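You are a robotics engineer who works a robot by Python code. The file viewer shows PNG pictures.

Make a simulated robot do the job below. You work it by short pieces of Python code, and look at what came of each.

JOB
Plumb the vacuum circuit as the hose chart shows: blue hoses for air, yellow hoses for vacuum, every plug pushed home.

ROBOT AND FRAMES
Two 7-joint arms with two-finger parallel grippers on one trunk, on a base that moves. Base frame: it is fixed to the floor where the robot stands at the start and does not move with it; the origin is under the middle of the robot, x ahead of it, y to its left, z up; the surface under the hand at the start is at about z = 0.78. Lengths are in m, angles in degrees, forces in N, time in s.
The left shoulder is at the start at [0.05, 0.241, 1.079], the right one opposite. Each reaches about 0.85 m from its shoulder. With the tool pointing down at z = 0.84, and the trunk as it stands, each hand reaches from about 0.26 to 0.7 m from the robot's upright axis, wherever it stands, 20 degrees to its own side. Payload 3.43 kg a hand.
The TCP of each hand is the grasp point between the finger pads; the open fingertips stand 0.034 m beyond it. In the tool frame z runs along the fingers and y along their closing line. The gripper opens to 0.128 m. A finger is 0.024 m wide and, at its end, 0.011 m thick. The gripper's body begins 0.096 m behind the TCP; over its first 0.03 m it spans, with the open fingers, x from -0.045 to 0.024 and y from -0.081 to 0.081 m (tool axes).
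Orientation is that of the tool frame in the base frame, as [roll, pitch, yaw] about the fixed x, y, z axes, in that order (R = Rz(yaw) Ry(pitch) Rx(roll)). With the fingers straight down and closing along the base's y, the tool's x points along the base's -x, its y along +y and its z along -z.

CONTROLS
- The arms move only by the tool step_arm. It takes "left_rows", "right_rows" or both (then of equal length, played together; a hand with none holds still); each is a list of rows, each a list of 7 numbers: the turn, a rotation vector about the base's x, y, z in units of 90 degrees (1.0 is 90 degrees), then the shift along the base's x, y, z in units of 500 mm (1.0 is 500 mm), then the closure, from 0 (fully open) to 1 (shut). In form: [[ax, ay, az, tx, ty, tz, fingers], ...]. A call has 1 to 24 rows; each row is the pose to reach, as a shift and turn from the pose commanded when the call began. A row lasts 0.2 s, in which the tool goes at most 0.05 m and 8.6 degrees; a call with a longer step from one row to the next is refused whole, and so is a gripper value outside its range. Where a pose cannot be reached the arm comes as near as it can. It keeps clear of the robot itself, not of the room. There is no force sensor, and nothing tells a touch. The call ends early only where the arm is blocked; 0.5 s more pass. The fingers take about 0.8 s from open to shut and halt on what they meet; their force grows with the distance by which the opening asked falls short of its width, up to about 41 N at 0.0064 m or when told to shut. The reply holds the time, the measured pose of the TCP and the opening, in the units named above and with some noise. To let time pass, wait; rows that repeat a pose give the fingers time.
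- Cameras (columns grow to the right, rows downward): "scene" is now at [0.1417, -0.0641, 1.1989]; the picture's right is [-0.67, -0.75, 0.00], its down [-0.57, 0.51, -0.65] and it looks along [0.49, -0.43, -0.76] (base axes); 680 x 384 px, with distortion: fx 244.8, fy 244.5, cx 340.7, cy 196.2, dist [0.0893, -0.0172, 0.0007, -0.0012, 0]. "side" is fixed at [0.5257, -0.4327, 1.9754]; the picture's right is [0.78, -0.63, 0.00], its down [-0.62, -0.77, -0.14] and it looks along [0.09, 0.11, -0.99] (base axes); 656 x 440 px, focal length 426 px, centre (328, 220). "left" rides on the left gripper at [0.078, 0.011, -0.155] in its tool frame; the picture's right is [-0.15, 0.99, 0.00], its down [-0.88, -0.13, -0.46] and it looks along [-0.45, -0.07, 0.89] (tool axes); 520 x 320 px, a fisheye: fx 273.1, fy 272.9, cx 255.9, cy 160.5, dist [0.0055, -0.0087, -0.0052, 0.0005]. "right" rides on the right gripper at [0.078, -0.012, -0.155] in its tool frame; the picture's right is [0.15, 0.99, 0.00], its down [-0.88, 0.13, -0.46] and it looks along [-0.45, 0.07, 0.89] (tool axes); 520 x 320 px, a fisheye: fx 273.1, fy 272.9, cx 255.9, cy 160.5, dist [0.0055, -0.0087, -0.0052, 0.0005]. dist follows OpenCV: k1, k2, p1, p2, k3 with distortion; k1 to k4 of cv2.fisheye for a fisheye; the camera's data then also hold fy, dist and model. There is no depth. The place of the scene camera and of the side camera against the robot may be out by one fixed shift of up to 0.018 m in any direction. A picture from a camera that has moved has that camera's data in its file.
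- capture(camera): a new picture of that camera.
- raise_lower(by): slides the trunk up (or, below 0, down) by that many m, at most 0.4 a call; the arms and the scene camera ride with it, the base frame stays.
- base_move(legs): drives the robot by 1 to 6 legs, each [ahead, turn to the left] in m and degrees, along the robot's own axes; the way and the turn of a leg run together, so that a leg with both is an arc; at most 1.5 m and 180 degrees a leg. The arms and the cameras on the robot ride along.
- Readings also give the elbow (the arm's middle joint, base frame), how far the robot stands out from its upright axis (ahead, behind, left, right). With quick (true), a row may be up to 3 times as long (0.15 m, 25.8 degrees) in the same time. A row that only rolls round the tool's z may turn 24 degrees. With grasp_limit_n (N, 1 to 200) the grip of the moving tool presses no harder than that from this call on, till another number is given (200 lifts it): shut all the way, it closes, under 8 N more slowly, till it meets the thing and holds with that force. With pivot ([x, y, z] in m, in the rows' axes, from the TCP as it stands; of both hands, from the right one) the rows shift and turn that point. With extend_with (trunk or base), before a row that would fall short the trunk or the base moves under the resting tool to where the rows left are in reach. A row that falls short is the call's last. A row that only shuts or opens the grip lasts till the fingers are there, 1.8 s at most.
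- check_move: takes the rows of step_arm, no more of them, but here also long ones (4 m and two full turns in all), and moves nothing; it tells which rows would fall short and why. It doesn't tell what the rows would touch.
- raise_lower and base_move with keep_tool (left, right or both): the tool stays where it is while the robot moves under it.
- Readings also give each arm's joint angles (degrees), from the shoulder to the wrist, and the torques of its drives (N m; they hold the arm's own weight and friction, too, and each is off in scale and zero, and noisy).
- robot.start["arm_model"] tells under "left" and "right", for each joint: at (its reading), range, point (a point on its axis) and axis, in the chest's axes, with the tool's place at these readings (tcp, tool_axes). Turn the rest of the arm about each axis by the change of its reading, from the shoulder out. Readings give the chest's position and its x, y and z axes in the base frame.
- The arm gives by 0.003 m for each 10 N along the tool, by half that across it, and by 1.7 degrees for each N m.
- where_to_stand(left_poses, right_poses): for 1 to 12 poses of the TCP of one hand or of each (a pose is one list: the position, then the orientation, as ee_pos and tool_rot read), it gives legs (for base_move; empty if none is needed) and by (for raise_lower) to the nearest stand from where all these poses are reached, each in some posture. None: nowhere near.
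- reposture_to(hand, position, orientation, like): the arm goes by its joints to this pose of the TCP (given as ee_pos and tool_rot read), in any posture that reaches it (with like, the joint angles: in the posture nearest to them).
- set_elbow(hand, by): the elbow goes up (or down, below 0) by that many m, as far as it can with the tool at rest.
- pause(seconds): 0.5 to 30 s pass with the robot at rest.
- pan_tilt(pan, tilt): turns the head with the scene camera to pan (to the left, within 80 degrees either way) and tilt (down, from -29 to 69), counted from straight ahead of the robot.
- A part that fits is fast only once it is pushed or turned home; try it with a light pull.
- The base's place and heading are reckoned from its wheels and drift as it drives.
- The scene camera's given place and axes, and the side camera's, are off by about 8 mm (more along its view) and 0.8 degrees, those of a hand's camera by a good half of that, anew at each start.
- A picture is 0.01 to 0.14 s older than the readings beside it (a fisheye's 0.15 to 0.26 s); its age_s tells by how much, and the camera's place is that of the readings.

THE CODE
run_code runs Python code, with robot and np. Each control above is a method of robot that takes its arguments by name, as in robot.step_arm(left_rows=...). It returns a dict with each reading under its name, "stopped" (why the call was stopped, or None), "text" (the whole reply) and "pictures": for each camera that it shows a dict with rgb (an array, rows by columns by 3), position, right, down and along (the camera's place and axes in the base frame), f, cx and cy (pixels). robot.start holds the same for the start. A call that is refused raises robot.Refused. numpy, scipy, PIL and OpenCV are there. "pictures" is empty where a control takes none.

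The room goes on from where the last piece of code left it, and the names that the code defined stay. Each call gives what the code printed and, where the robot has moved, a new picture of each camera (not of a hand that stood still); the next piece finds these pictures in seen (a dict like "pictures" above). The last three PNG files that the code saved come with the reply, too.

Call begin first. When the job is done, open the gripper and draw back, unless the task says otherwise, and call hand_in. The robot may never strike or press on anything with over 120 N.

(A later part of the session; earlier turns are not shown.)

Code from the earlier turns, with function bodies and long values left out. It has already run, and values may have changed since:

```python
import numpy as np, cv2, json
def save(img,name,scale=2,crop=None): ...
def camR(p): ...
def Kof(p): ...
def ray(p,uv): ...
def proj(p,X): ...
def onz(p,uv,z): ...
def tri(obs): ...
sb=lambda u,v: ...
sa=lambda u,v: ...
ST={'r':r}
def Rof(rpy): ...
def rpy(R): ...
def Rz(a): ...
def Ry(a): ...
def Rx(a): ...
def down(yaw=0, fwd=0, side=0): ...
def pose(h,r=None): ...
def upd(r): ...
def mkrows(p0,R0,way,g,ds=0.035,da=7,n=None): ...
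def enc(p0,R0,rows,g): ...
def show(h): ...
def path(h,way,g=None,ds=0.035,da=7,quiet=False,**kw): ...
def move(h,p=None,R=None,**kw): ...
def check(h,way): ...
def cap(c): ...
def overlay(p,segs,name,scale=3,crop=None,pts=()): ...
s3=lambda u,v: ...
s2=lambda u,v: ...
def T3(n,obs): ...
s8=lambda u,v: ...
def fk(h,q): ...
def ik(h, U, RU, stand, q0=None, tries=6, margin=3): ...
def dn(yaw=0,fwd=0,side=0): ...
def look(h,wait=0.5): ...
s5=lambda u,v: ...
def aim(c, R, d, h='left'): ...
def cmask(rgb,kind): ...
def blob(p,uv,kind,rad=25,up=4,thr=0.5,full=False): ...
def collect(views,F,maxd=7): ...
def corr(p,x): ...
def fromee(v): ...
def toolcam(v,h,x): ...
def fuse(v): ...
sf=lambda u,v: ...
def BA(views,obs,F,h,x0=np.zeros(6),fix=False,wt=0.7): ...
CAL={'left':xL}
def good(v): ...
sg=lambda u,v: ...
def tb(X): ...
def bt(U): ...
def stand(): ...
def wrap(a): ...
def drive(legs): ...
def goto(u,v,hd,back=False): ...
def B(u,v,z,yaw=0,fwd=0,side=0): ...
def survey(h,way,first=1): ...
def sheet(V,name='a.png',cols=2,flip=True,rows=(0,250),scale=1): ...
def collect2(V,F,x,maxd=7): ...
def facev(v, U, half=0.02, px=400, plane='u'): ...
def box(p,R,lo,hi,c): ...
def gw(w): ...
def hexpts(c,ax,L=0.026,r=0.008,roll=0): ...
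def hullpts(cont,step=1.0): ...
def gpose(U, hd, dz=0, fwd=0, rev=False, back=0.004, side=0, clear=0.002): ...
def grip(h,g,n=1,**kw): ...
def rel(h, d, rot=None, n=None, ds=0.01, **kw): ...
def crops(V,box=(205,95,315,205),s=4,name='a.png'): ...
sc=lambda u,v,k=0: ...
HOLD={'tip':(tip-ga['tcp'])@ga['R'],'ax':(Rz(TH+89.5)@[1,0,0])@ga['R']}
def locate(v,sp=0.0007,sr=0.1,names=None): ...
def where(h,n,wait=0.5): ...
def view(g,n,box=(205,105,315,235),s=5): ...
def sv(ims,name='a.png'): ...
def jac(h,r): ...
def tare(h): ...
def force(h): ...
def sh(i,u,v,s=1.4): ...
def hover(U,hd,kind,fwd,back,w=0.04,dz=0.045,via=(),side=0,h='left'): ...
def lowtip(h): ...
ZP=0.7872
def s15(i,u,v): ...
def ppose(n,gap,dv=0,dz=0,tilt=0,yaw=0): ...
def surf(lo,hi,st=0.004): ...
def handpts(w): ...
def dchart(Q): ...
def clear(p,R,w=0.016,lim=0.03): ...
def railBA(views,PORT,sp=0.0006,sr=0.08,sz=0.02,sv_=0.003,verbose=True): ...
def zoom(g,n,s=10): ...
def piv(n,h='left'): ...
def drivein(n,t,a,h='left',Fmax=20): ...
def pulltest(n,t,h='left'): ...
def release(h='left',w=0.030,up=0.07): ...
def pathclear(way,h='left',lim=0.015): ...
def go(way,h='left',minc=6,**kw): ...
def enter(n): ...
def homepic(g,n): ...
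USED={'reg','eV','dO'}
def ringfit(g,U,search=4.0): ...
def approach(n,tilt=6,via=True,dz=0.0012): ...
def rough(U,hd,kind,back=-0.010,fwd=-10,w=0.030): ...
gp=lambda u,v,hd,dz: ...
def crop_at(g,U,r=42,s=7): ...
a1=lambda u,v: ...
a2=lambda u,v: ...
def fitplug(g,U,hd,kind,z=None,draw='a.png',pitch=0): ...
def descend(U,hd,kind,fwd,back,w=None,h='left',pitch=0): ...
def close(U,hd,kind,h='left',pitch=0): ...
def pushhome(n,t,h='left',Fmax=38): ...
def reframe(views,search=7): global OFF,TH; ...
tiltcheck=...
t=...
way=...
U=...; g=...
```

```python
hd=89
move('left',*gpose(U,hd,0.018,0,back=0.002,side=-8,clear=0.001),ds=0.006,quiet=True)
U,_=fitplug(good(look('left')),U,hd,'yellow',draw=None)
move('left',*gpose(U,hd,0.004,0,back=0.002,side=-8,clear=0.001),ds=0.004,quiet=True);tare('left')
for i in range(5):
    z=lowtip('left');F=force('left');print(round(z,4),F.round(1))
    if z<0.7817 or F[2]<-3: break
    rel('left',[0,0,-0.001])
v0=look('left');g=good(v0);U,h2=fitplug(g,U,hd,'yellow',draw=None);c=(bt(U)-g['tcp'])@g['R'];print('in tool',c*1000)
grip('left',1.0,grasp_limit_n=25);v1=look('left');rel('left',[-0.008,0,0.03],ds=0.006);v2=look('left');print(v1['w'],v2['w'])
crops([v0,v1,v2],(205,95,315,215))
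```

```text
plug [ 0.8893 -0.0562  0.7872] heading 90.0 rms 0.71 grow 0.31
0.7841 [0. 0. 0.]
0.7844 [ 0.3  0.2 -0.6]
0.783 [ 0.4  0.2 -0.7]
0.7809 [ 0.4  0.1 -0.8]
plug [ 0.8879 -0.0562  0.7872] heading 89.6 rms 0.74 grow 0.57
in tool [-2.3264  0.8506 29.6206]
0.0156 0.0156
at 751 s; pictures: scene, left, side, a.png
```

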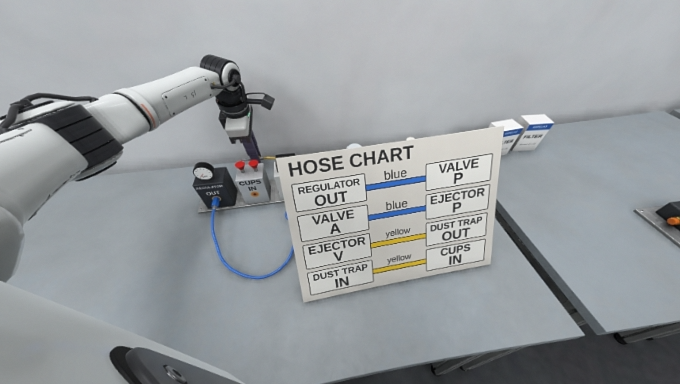

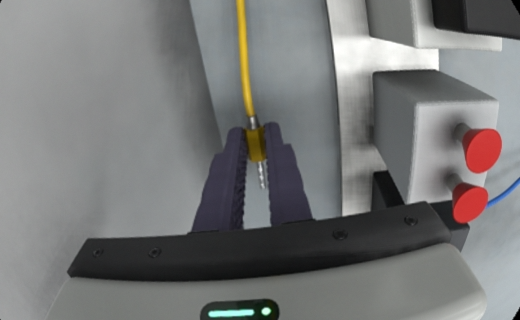

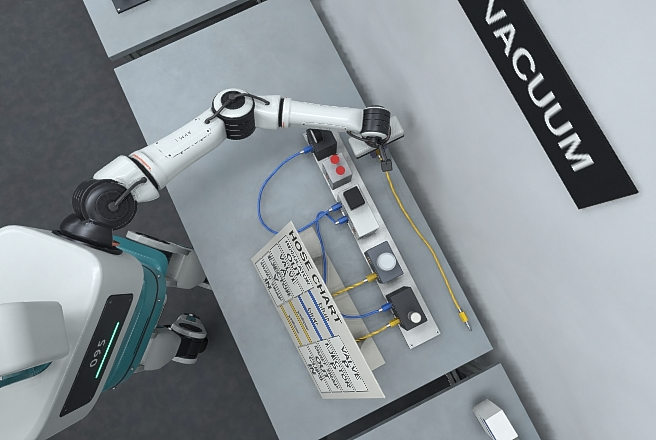

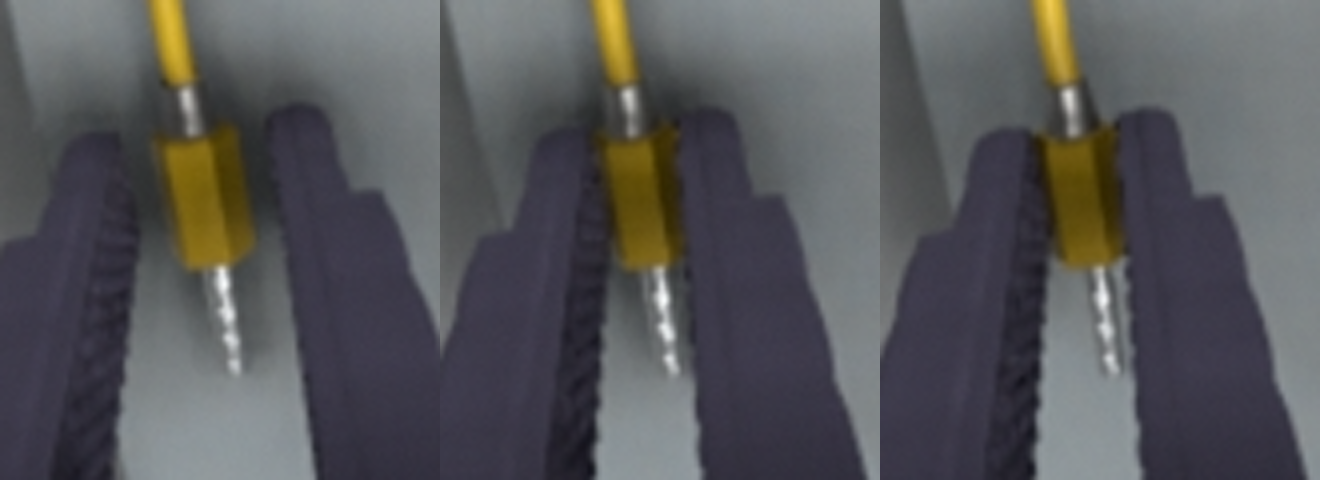

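```python
grip('left',1.0,grasp_limit_n=200)
HOLD.update(c=np.array([-0.0023,0,0.0293]),ax=np.array([-1.,0,0]),ref=v1,kind='yellow');HOLD['tip']=HOLD['c']+HOLD['ax']*0.0405
way=[B(0.87,-0.04,0.95,89,0,-8),B(0.865,0.03,1.08,85,15,-8),B(0.855,0.12,1.2,75,30,-5),B(0.85,0.21,1.31,65,42,0)]
if go(way,ds=0.015,da=4): robot.pan_tilt(pan=55,tilt=38);vb=look('left',1.0)
```

```text
least clearance mm {}
every row is in reach
left [0.8766, 0.0293, 1.31] [-179.8, 42.0, -126.7] w 0.0155 q [155.6, 69.0, -124.4, 53.1, -138.1, 113.3, -116.5] elb [0.5691, 0.0255, 1.3145] chest z 1.2039
at 762 s; pictures: scene, left, side
```

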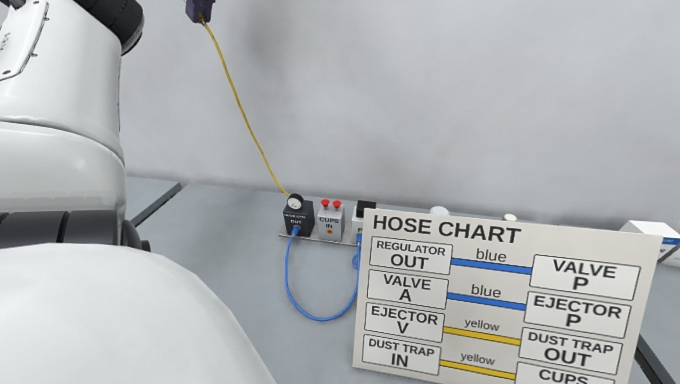

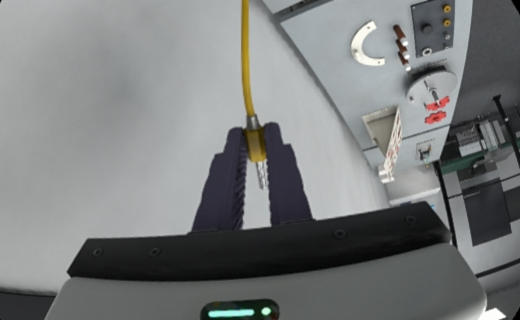

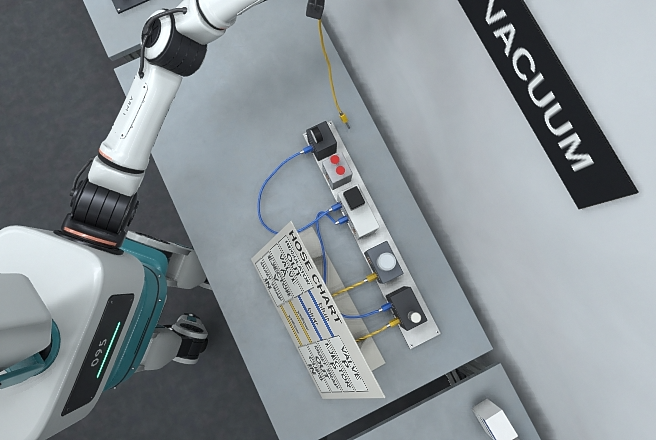

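```python
for way in [[B(0.85,0.23,1.39,55,58),B(0.78,0.28,1.41,40,58),B(0.64,0.33,1.40,35,50)],[B(0.84,0.25,1.39,55,60),B(0.76,0.32,1.42,50,60),B(0.64,0.34,1.41,50,55)]]:
    if go(way,ds=0.012,da=4): break
robot.pan_tilt(pan=65,tilt=35);vb=look('left',2.0)
```

```text
least clearance mm {}
left hand would fall short: row 3 (row 3: joint 1, 5, 6 at its end (1 is at the shoulder); short by 0.146 m and 9.0 degrees; another posture of the arm reaches the last pose; with extend_with the robot looks for a place from which the rows are in reach)
NOT MOVED
least clearance mm {}
left hand would fall short: row 2, 3 (row 2: joint 1, 5 at its end (1 is at the shoulder); short by 0.076 m and 4.0 degrees; another posture of the arm reaches the last pose; with extend_with the robot looks for a place from which the rows are in reach)
NOT MOVED
at 765 s; pictures: scene, side
```

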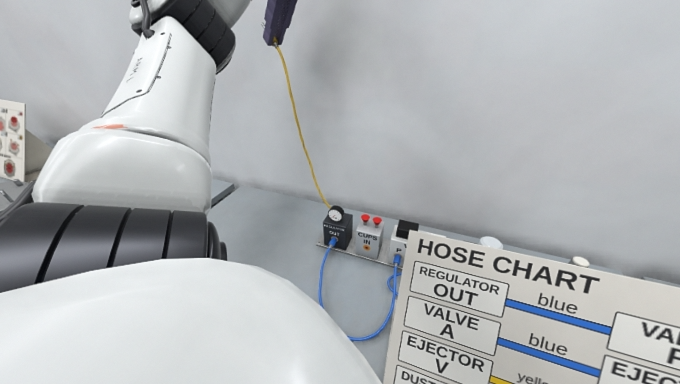

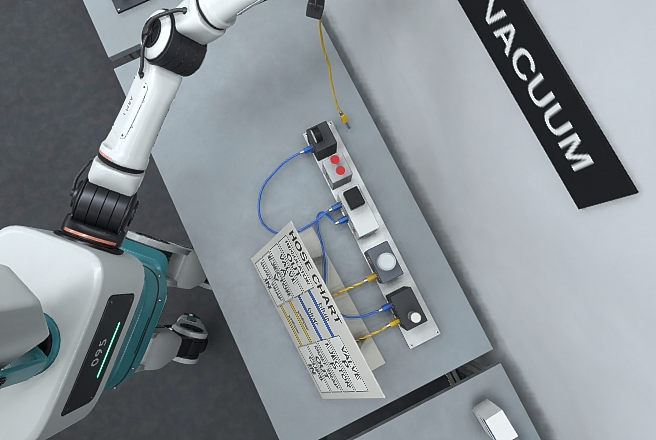

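```python
if go([B(0.85,0.23,1.39,50,56)],ds=0.012,da=4):
    robot.pause(seconds=1.5)
    r=upd(robot.base_move(legs=[[0,18.0]],keep_tool='left'));print(stand());show('left')
    for way in [[B(0.76,0.28,1.40,30,52),B(0.64,0.32,1.39,25,45)],[B(0.76,0.26,1.40,15,50),B(0.66,0.30,1.39,10,45)]]:
        if go(way,ds=0.012,da=4): break
    robot.pan_tilt(pan=55,tilt=35);vb=look('left',2.0)
```

```text
least clearance mm {}
every row is in reach
left [0.8837, 0.0478, 1.3917] [179.6, 55.9, -142.7] w 0.0155 q [162.2, 72.4, -116.4, 62.8, -152.7, 107.3, -136.0] elb [0.5617, 0.0498, 1.3058] chest z 1.2024
[  0.0931  -0.1518 -27.3391]
left [0.8846, 0.0486, 1.3911] [179.4, 55.6, -142.8] w 0.0155 q [136.2, 47.5, -109.2, 45.8, -132.1, 96.1, -126.0] elb [0.5135, 0.0589, 1.3608] chest z 1.2024
least clearance mm {}
left hand would fall short: row 2 (row 2: joint 1, 6 at its end (1 is at the shoulder); short by 0.053 m and 4.0 degrees; another posture of the arm reaches the last pose; with extend_with the robot looks for a place from which the rows are in reach)
NOT MOVED
least clearance mm {}
left hand would fall short: row 2 (row 2: joint 1, 6 at its end (1 is at the shoulder); short by 0.021 m and 1.0 degrees; another posture of the arm reaches the last pose; with extend_with the robot looks for a place from which the rows are in reach)
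NOT MOVED
at 777 s; pictures: scene, right, left, side
```

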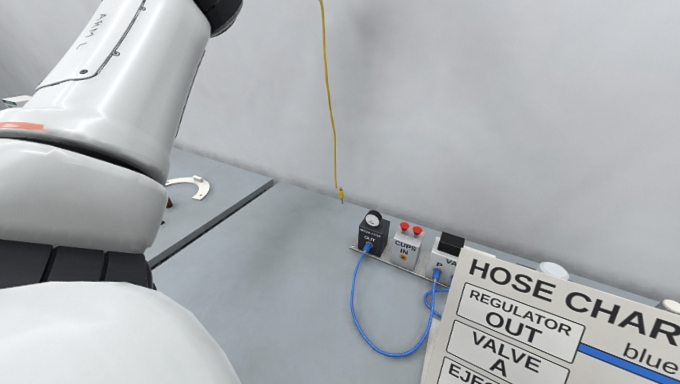

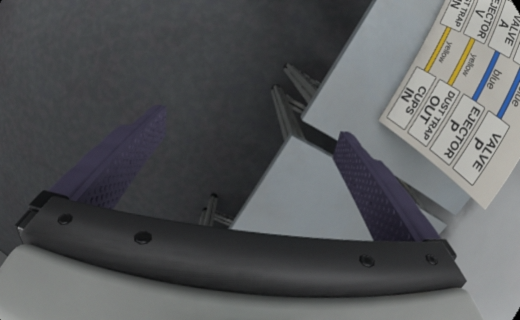

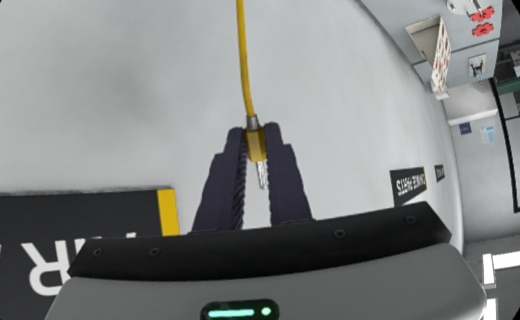

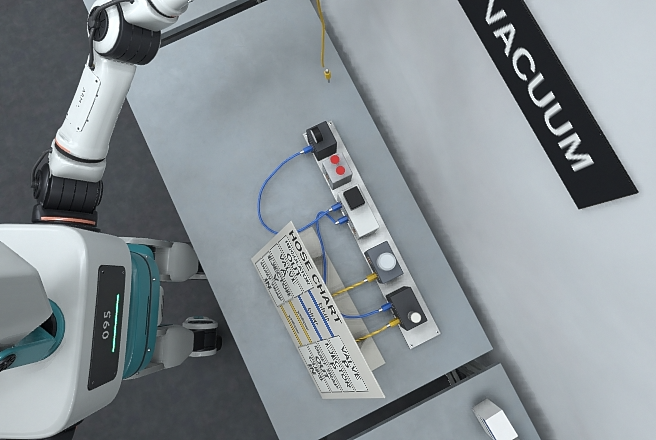

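```python
tail=[B(0.66,0.20,1.22,5,35),B(0.65,0.10,1.09,0,20),B(0.64,0.0,0.97,0,8),ppose('cups',0.03,0.02,0.06,0)]
for way in [[B(0.77,0.28,1.39,15,52),B(0.69,0.31,1.35,5,48),B(0.68,0.30,1.30,5,45)],[B(0.78,0.27,1.39,15,52),B(0.72,0.30,1.35,5,50),B(0.70,0.28,1.30,5,45)]]:
    if go(way+tail,ds=0.013,da=4): break
robot.pan_tilt(pan=40,tilt=48);vb=look('left',1.0)
sv([np.clip(overlay(toolcam(v,'left',CAL['left']),[],None,4,(220,110,300,215),pts=[(HOLD['tip'],(255,0,0)),(HOLD['c'],(255,0,0))])*1.3,0,255).astype(np.uint8) for v in (HOLD['ref'],vb)]);print(vb['w'])
```

```text
least clearance mm {}
every row is in reach
left [0.6289, -0.1796, 0.9128] [-179.9, -0.1, 167.6] w 0.0155 q [105.3, 61.5, -120.8, 101.8, -86.0, 71.6, -115.2] elb [0.5446, 0.0943, 1.2411] chest z 1.2081
0.0155
at 796 s; pictures: scene, left, side, a.png
```

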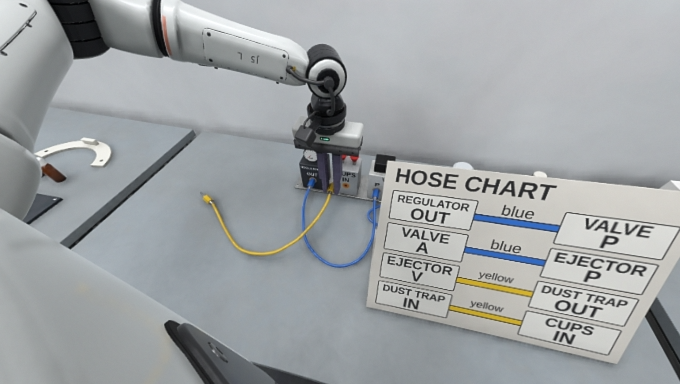

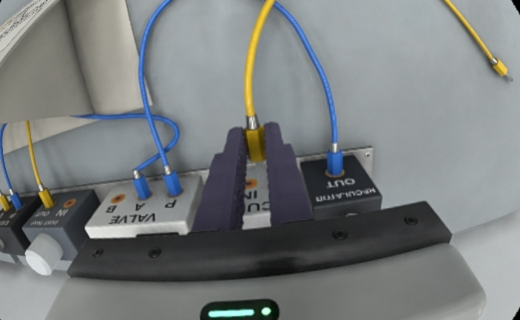

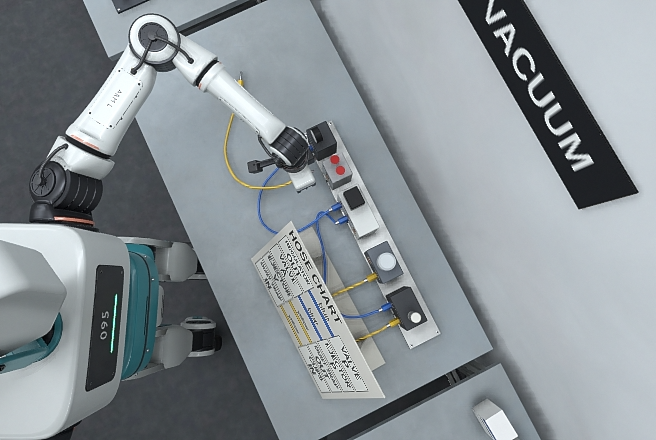

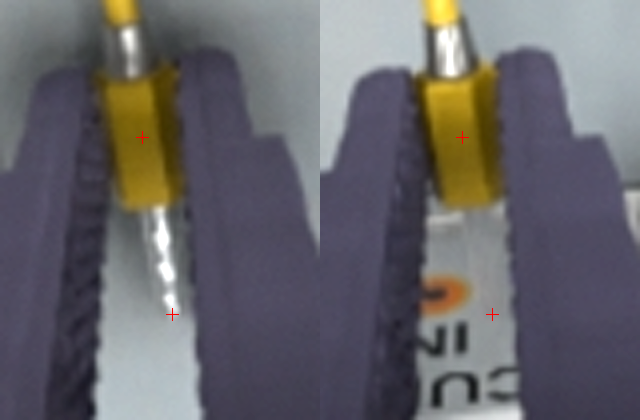

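```python
V16=[vb]
for w in [ppose('cups',0.025,0.062,0.035,0),ppose('cups',0.015,-0.047,0.04,2)]:
    if go([w],ds=0.01,quiet=True): V16.append(look('left'))
reframe(V16)
g,t,a=approach('cups',tilt=0,via=False,dz=0.001)
```

```text
least clearance mm {}
every row is in reach
least clearance mm {}
every row is in reach
n 7 [(0, 'vB'), (0, 'dI'), (1, 'vB'), (1, 'dI'), (2, 'cups'), (2, 'vB'), (2, 'dI')] rms 0.03 shift mm [-0.1  0.5 -0.7] yaw -0.06
least clearance mm {}
every row is in reach
tip-port mm [-5.3  0.5  0.9] by readings [-5.4  0.5  0.3] axis yaw,pitch [0.  0.1] w 0.0155 ['vB', 'dI']
tip-port mm [-2.9  0.3  1. ] by readings [-3.7  0.7  0.1] axis yaw,pitch [0.  0.2] w 0.0155 ['vB', 'dI']
at 805 s; pictures: scene, left, side, a.png
```

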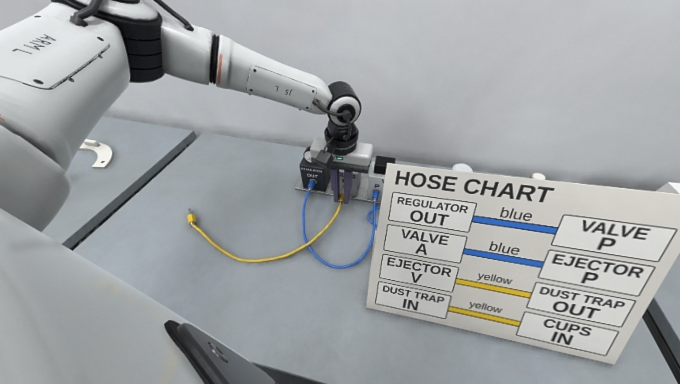

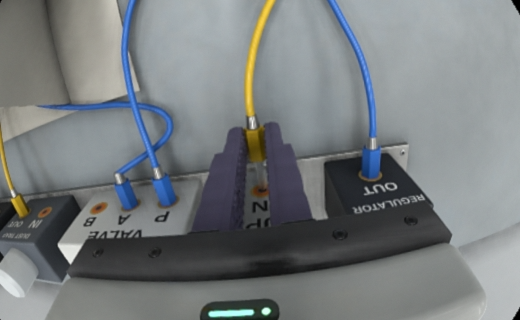

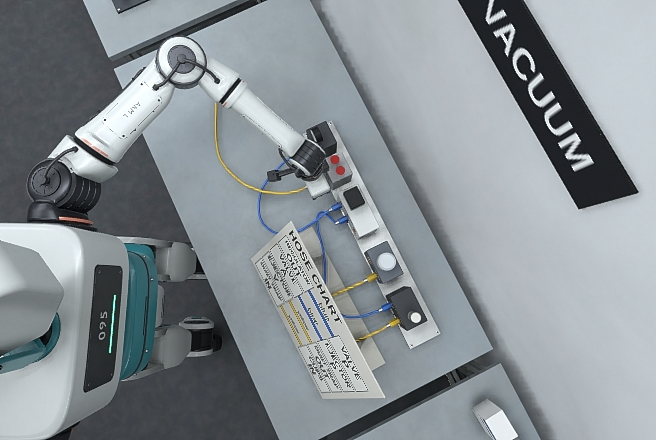

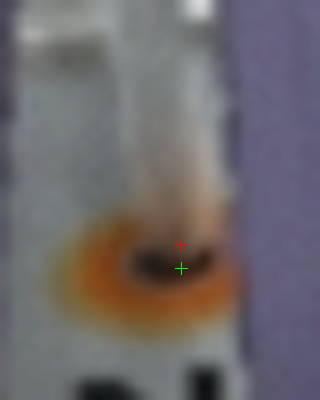

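```python
rel('left',[0,-0.0007,0]);tare('left')
ok,g,t,a=enter('cups')
if ok:
    g,t,a=drivein('cups',t,a)
    if t[0]<0.0265: g,t,a=pushhome('cups',t,Fmax=32)
    homepic(g,'cups')
```

```text
tip [-1.1 -0.4  1.3] F [ 0.  -0.3  0. ] 2
tip [-0.9 -0.5  1.5] F [ 3.2 -0.9 -1. ] 2
tip [ 3.6 -0.9  2. ] F [ 0.5 -0.5 -1.3] 2
tip [ 4.9 -0.7  2.3] F [ 1.2 -0.1 -2.3] 2
tip [ 8.1 -0.7  2.6] yaw,pitch [-0.1  0.1] F [ 2.3  0.3 -2.4] w 0.0155 2
tip [ 9.4 -0.8  2.4] yaw,pitch [0. 0.] F [ 3.9 -0.5 -3.3] w 0.0155 2
tip [12.4 -0.4  2.8] yaw,pitch [-0.1 -0. ] F [ 2.7  0.2 -1.1] w 0.0155 2
tip [15.4 -1.1  1.8] yaw,pitch [-0.1 -0.1] F [ 4.7 -0.3 -3.2] w 0.0155 2
tip [16.1 -0.9  2.2] yaw,pitch [-0.1 -0.2] F [ 7.  -0.2 -3.4] w 0.0155 2
tip [19.6 -0.7  1.6] yaw,pitch [-0.2 -0.2] F [ 7.8 -0.2 -3.3] w 0.0155 2
tip [21.6 -0.9  1.8] yaw,pitch [-0.3  0. ] F [ 8.6 -0.1 -2.8] w 0.0155 2
tip [24.6 -0.6  2.1] yaw,pitch [-0.2  0.1] F [ 9.6 -0.7 -5.1] w 0.0155 2
tip [27.1 -0.8  2.3] yaw,pitch [-0.3 -0. ] F [ 9.1  0.  -1.5] w 0.0155 2
tip [27.5 -0.8  1.9] yaw,pitch [-0.3 -0.5] F [13.6 -0.1 -2.1] w 0.0155 2
tip [27.4 -0.5  2.1] yaw,pitch [-0.2 -0.8] F [19.4 -1.1 -5.1] w 0.0155 2
at 823 s; pictures: scene, left, side, b.png, a.png
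```

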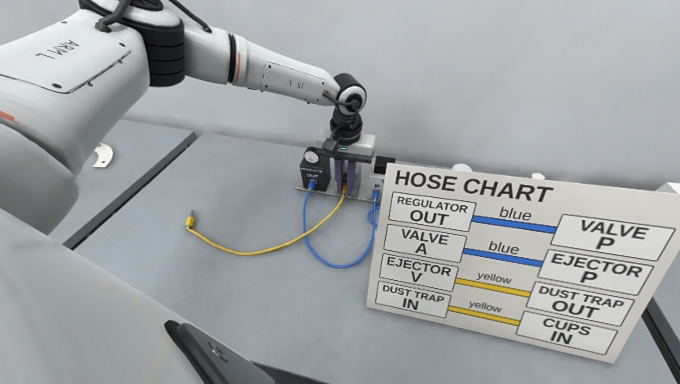

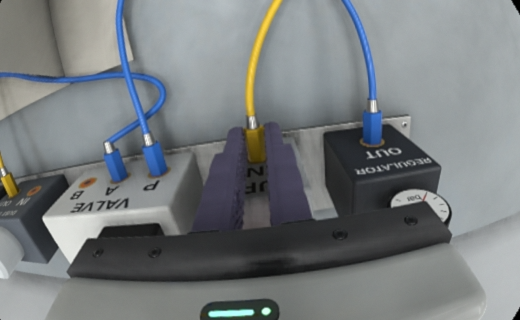

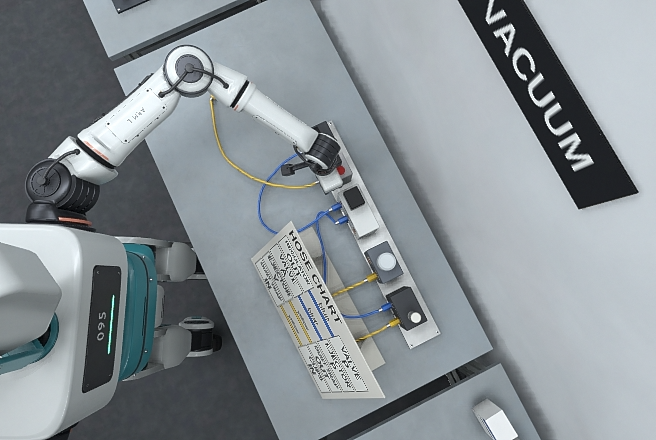

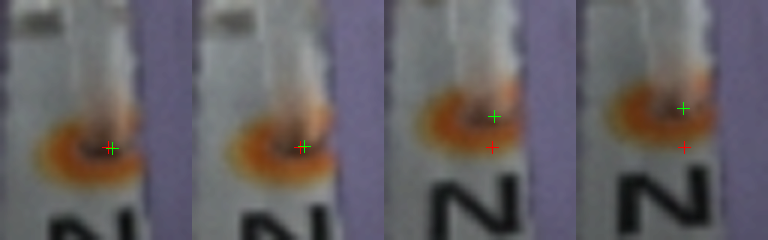

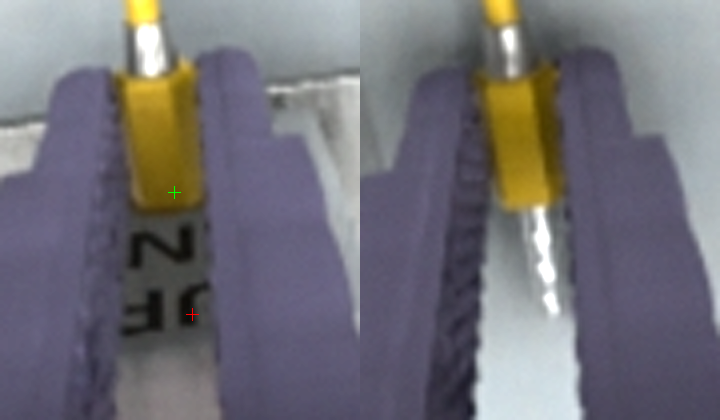

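```python
if pulltest('cups',t):
    release(w=0.032);USED.add('cups')
    if go([B(0.66,0.0,0.96,10,0),B(0.60,0.17,0.88,25,-3)],g=gw(0.04),quiet=True):
        g2=good(look('left',1.5));sv([facev(g2,[0.58,0.30,ZP],0.1,500,'z')])
```

```text
tip-port mm [27.4 -1.   2.3] by readings [27. -1.  2.] axis yaw,pitch [-0.2  1.1] w 0.0151 ['vB', 'dI']
pull F [-6.7  0.8  2. ] moved mm 0.0
rest F [3.4 0.9 0.1]
left [0.6787, -0.2078, 0.925] [179.8, 0.4, 167.5] w 0.0324 q [100.1, 54.1, -115.0, 86.9, -83.5, 73.6, -122.5] elb [0.5549, 0.0559, 1.2427] chest z 1.2165
least clearance mm {}
every row is in reach
at 833 s; pictures: scene, left, side, a.png
```

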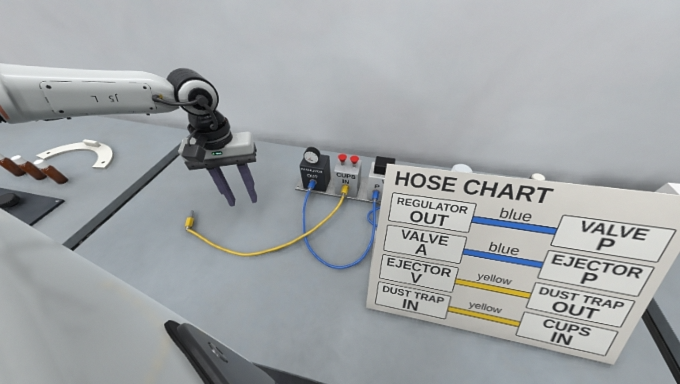

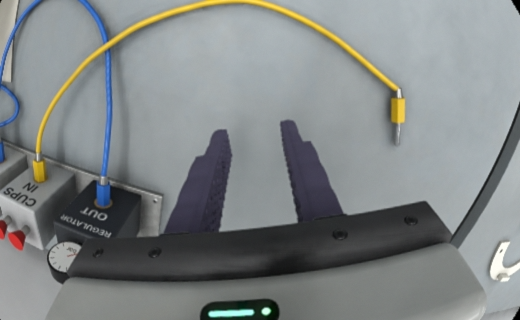

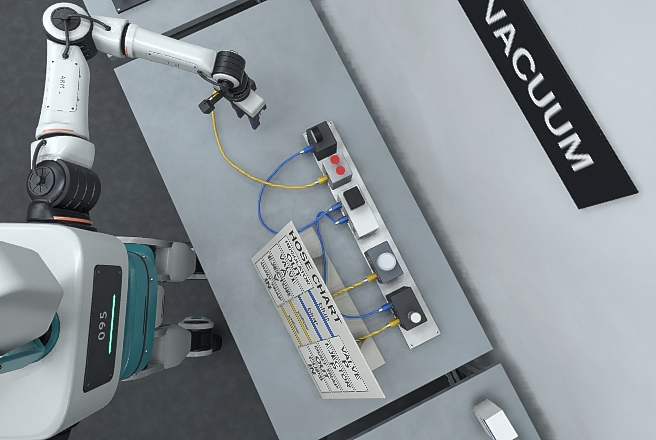

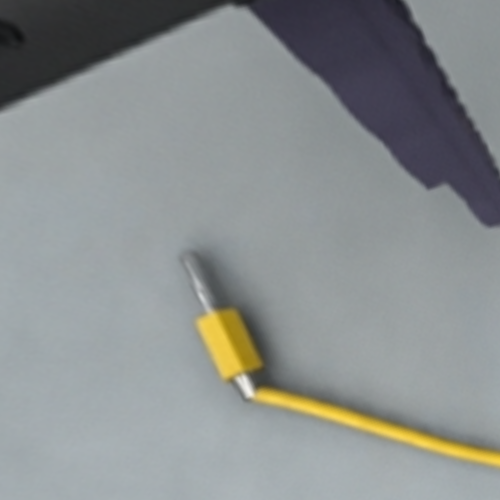

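```python
U,hd=fitplug(g2,(0.543,0.308),24,'yellow',draw=None)
U,hd=hover(U,hd,'yellow',-7,0.009,w=0.036)
if U is not None:
    g1=good(look('left'));tiltcheck(g1,g2,U,hd,'yellow')
```

```text
plug [0.5426 0.3078 0.7872] heading 25.7 rms 0.62 grow -0.16
every row is in reach
left [0.5939, 0.1873, 0.8604] [180.0, -7.1, -166.4] w 0.0362 q [104.5, 115.8, -120.2, 95.9, -94.0, 79.6, -145.0] elb [0.348, 0.2858, 1.1806] chest z 1.22
plug [0.5419 0.3093 0.7872] heading 26.0 rms 0.49 grow 0.05
plug [0.5419 0.3092 0.7872] heading 26.1 rms 0.5 grow 0.05
plug [0.5426 0.3078 0.7872] heading 25.7 rms 0.62 grow -0.16
plug [0.5412 0.309  0.7895] heading 25.6 rms 0.66 grow 0.12
plug [0.5428 0.3065 0.7895] heading 31.7 rms 0.77 grow -0.14
at 836 s; pictures: scene, left, side, a.png
```

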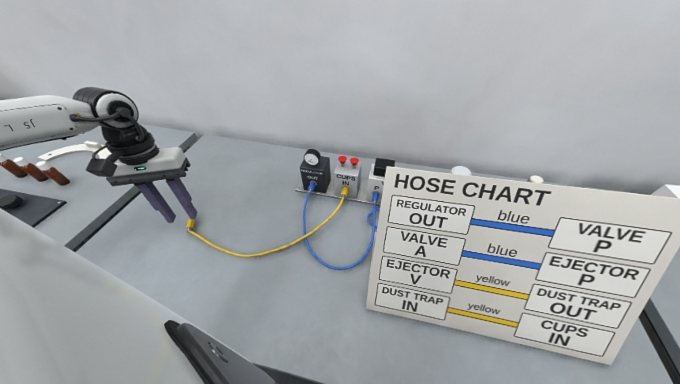

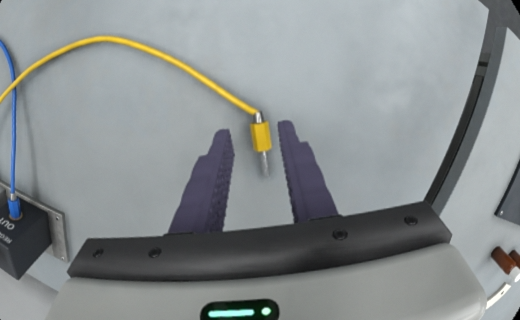

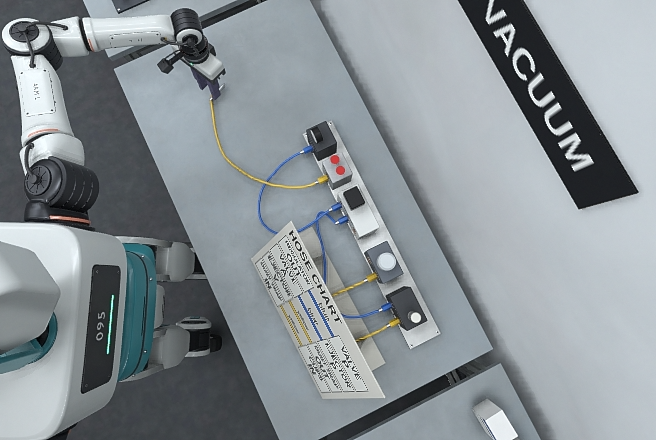

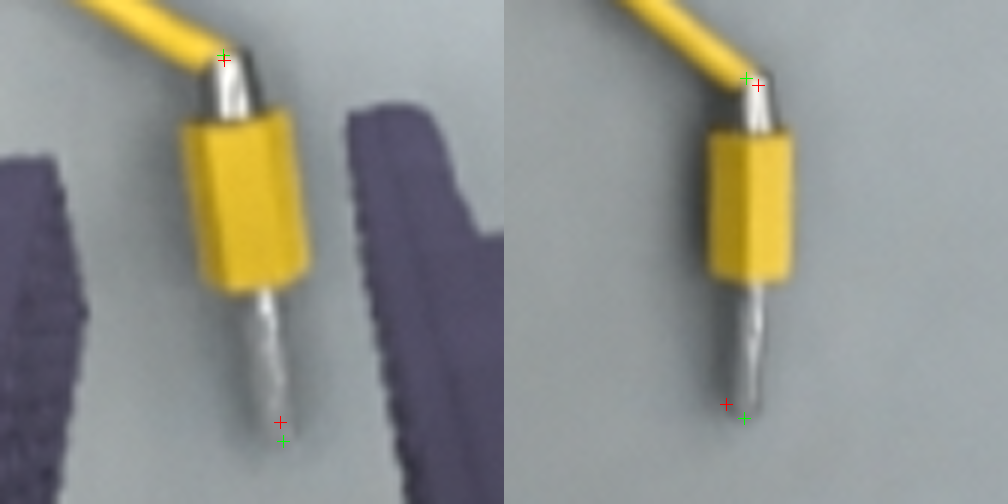

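```python
U,hd=descend(U,hd,'yellow',-7,0.009,w=0.034)
close(U,hd,'yellow')
way=[B(0.54,0.24,0.95,26,-3),B(0.54,0.12,1.08,20,5),B(0.57,0.0,1.12,12,8),B(0.62,-0.08,1.08,8,3),B(0.67,-0.12,0.99,5,-4)]
if ST['r']['left_gripper_width']>0.014 and go(way,ds=0.015,da=4): vb=look('left',1.0)
```

```text
{}
plug [0.5418 0.3088 0.7872] heading 25.6 rms 0.5 grow 0.23
low tip 0.7814 F [ 0.2  0.  -0.1]
plug [0.5412 0.3094 0.7872] heading 25.5 rms 0.54 grow 0.42
centre in tool mm [-7.4  0.1 28.8] axis [-0.993  0.    -0.118]
left [0.5942, 0.1918, 0.8458] [180.0, -6.8, -166.8] w 0.0155 q [102.7, 115.4, -120.8, 95.4, -93.6, 77.0, -145.8] elb [0.3486, 0.2888, 1.1769] chest z 1.2148
least clearance mm {}
every row is in reach
left [0.6316, -0.2569, 0.9901] [179.8, -3.5, 172.8] w 0.0155 q [93.9, 49.9, -93.5, 88.5, -84.1, 91.0, -109.5] elb [0.5596, 0.031, 1.2272] chest z 1.2137
at 854 s; pictures: scene, left, side, a.png
```

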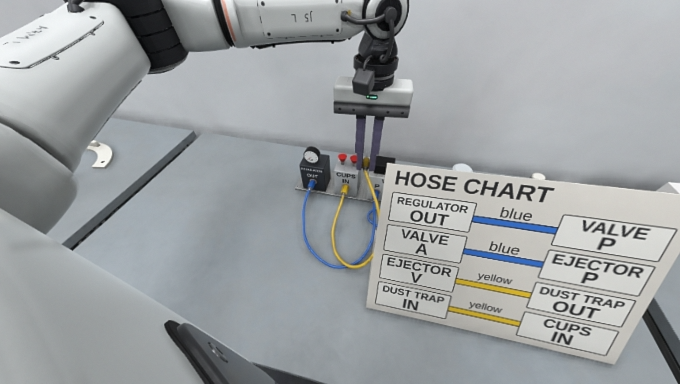

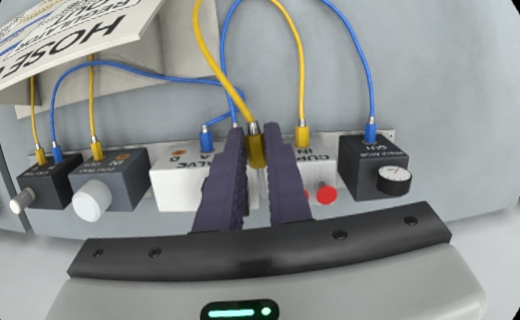

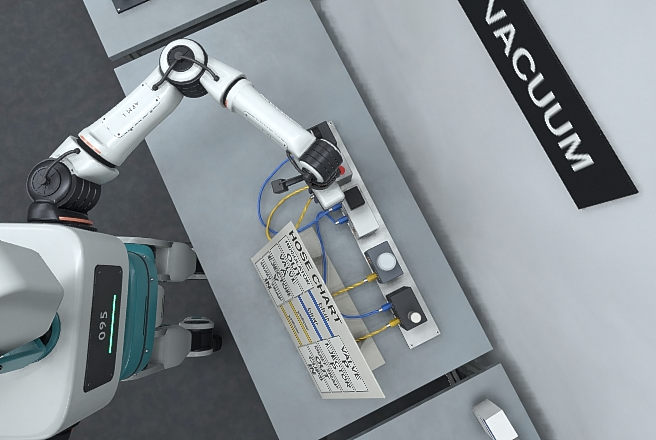

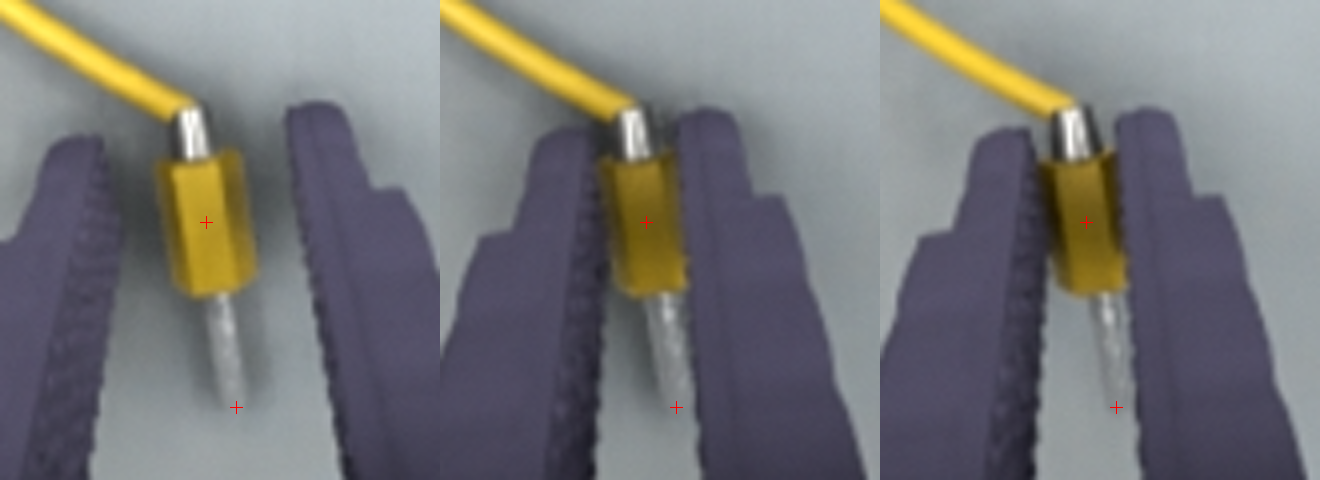

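```python
r=upd(robot.base_move(legs=[[0,-18.0]],keep_tool='left'));print(stand());show('left')
V17=[]
for w in [ppose('dI',0.012,0.15,0.10,4),ppose('dI',0.012,0.062,0.06,7),ppose('dI',0.012,0.0,0.05,7)]:
    if not go([w],ds=0.01,da=3,quiet=True): break
    V17.append(look('left'))
reframe(V17)
```

```text
[  0.0933  -0.1487 -44.7833]
left [0.6313, -0.2556, 0.9907] [-179.9, -3.8, 172.3] w 0.0155 q [94.1, 81.8, -92.8, 106.2, -85.4, 92.1, -105.9] elb [0.5848, 0.0359, 1.2211] chest z 1.2161
least clearance mm {}
every row is in reach
least clearance mm {}
every row is in reach
least clearance mm {}
every row is in reach
n 2 [(0, 'dI'), (2, 'vB')] rms 0.0 shift mm [-0.2 -0.4 -0. ] yaw 0.26
at 865 s; pictures: scene, right, left, side
```

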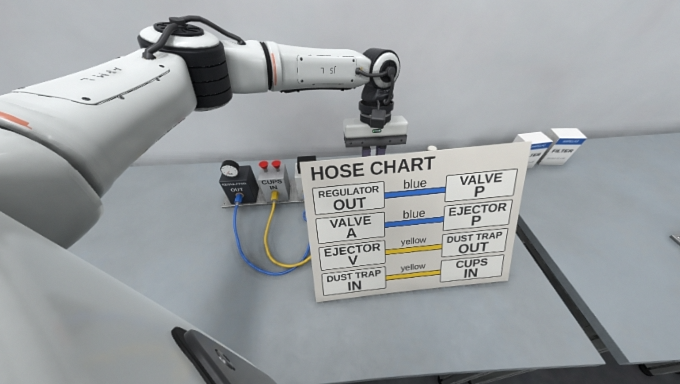

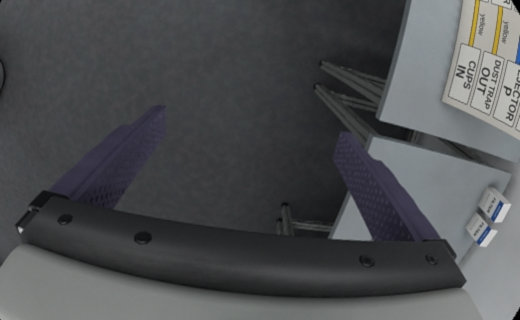

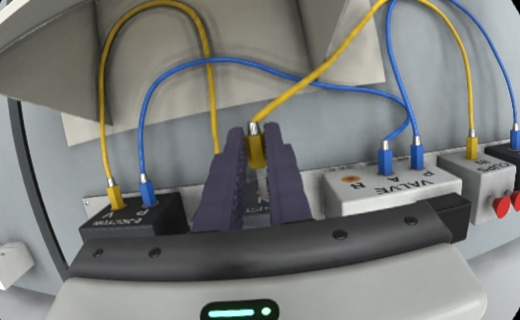

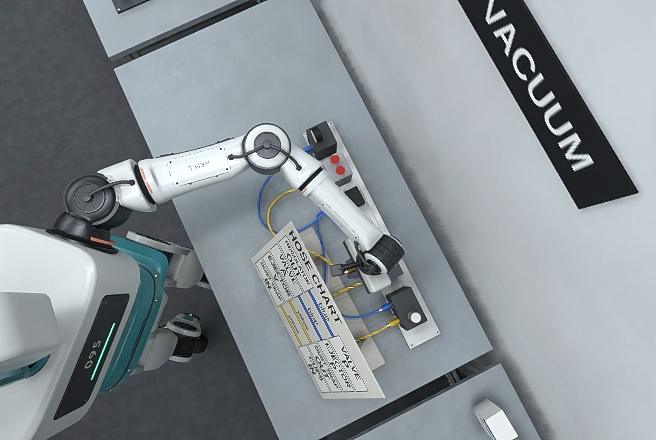

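```python
g,t,a=approach('dI',tilt=6,via=False,dz=0.0012)
```

```text
least clearance mm {}
every row is in reach
tip-port mm [-4.6  0.2  2.2] by readings [-5.  -0.5  1.9] axis yaw,pitch [-0.3 -5.9] w 0.0155 ['vB']
tip-port mm [-3.   0.4 -0. ] by readings [-3.   0.3 -0. ] axis yaw,pitch [-0.2 -5.9] w 0.0155 ['vB']
at 868 s; pictures: scene, left, side, a.png
```

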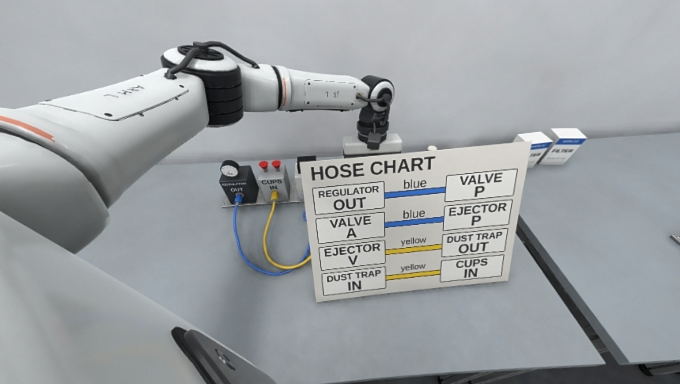

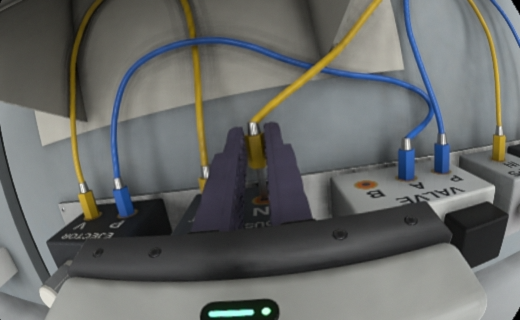

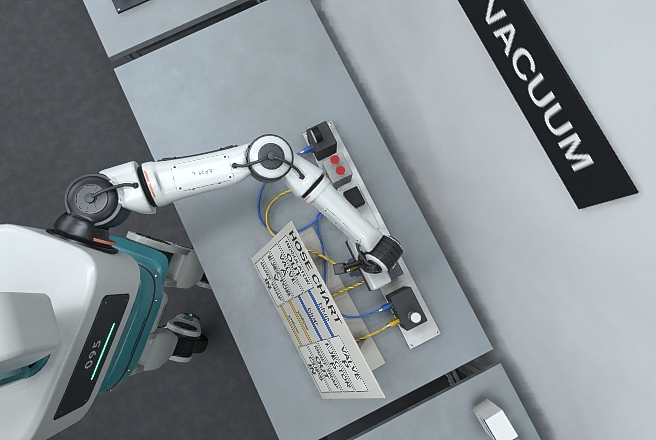

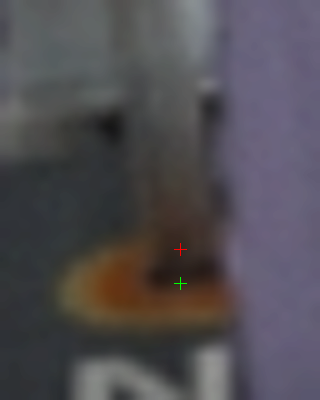

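```python
rel('left',[0,-0.0002,0.0009]);tare('left')
ok,g,t,a=enter('dI')
if ok:
    g,t,a=drivein('dI',t,a)
    if t[0]<0.027: g,t,a=pushhome('dI',t,Fmax=32)
    homepic(g,'dI')
```

```text
tip [-1.1 -0.1  1.6] F [ 0.1 -0.3 -0.7] 1
tip [ 0.3 -0.9  1.4] F [ 0.2 -0.4 -0.3] 0
tip [ 3.6 -0.   0.8] F [ 0.1 -0.8 -1. ] 1
tip [3.8 0.5 1.3] F [ 1.5 -1.   0.8] 0
tip [ 6.2 -0.2  1.7] F [ 2.3 -0.7  0.9] 1
tip [6.8 0.  1.3] yaw,pitch [-0.3 -4.9] F [ 7.3 -0.3  0.7] w 0.0155 1
tip [10.4  0.   1.4] yaw,pitch [-0.1 -2.1] F [ 5.9 -0.   0.1] w 0.0155 1
tip [14.4  0.1  1.4] yaw,pitch [-0.2 -1.1] F [3.9 0.1 0.6] w 0.0155 1
tip [15.8 -0.4  0.8] yaw,pitch [-0.2  0.3] F [ 5.7 -1.5  1.4] w 0.0155 0
tip [16.8  0.2  0.9] yaw,pitch [-0.3 -0.2] F [10.5 -0.9  0.3] w 0.0155 1
tip [20.5  0.1  1.2] yaw,pitch [-0.3  0. ] F [ 9.4 -1.5 -0.7] w 0.0155 1
tip [23.7  0.1  1.1] yaw,pitch [-0.3  0. ] F [ 9.3 -1.1 -1.1] w 0.0155 1
tip [25.7  0.2  0.9] yaw,pitch [-0.3  0.1] F [ 9.4 -1.4 -0.9] w 0.0155 1
tip [27.5  0.1  1.1] yaw,pitch [-0.3 -0.2] F [11.6 -1.9 -1.3] w 0.0155 1
tip [27.7  0.1  0.9] yaw,pitch [-0.3 -0.4] F [15.8 -2.8 -1.6] w 0.0155 1
tip [27.9  0.3  0.2] yaw,pitch [-0.1 -0.6] F [20.9 -1.7 -1.5] w 0.0155 1
at 886 s; pictures: scene, left, side, b.png, a.png
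```

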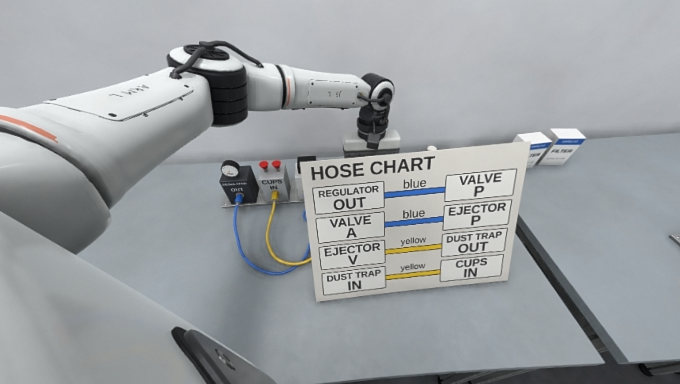

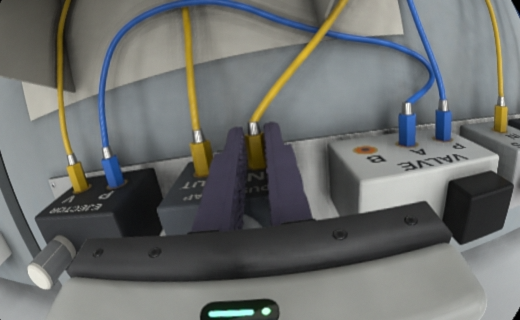

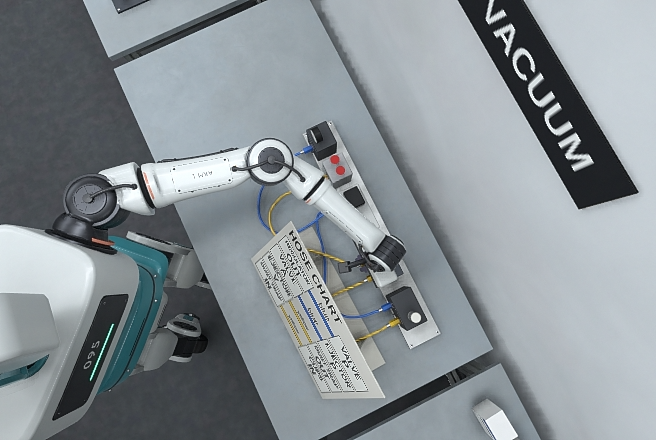

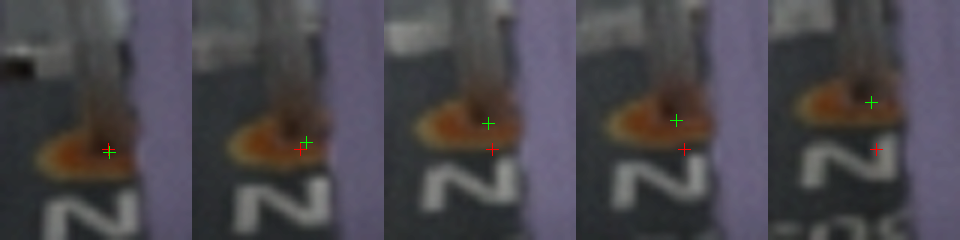

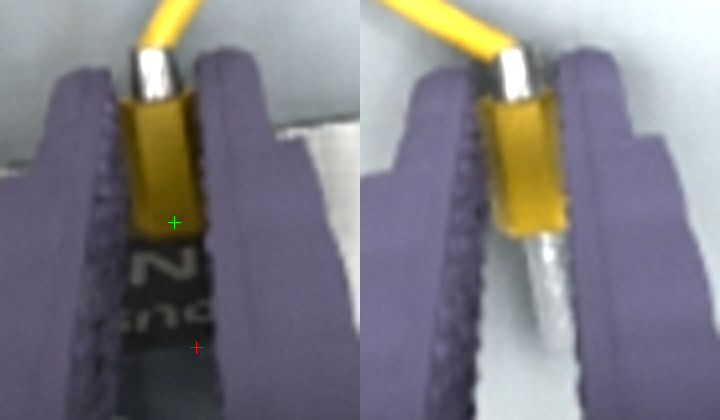

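```python
ok = pulltest('dI', t)
print('ok', ok)
```

```text
tip-port mm [26.9 -0.   2.6] by readings [26.7 -0.3  2.4] axis yaw,pitch [0.1 1.5] w 0.0155 ['vB']
pull F [-8.5  3.7  3.5] moved mm -1.0
rest F [1.4 2.2 1.9]
ok False
at 891 s; pictures: scene, side
```

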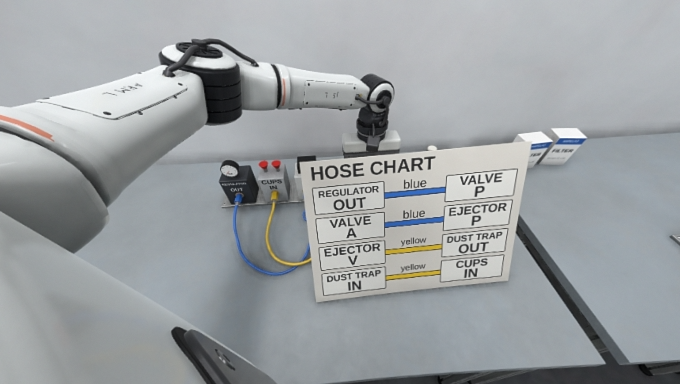

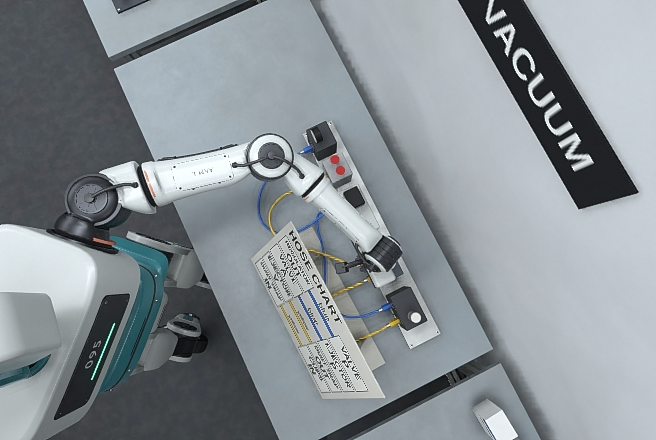

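```python
for i in range(5):
    rel('left',[0.002,0,0],ds=0.002); F=force('left'); print(F.round(1))
    if F[0]>17: break
g,t,a=where('left','dI')
```

```text
[4.6 2.5 1.7]
[7.7 1.8 1. ]
[12.1  0.6  0.4]
[14.4  0.1  0.3]
[16.6 -0.5  0.6]
tip-port mm [27.4  0.1  1.6] by readings [27.  -0.1  1.4] axis yaw,pitch [-0.2 -0.3] w 0.0155 ['vB']
at 893 s; pictures: scene, side
```

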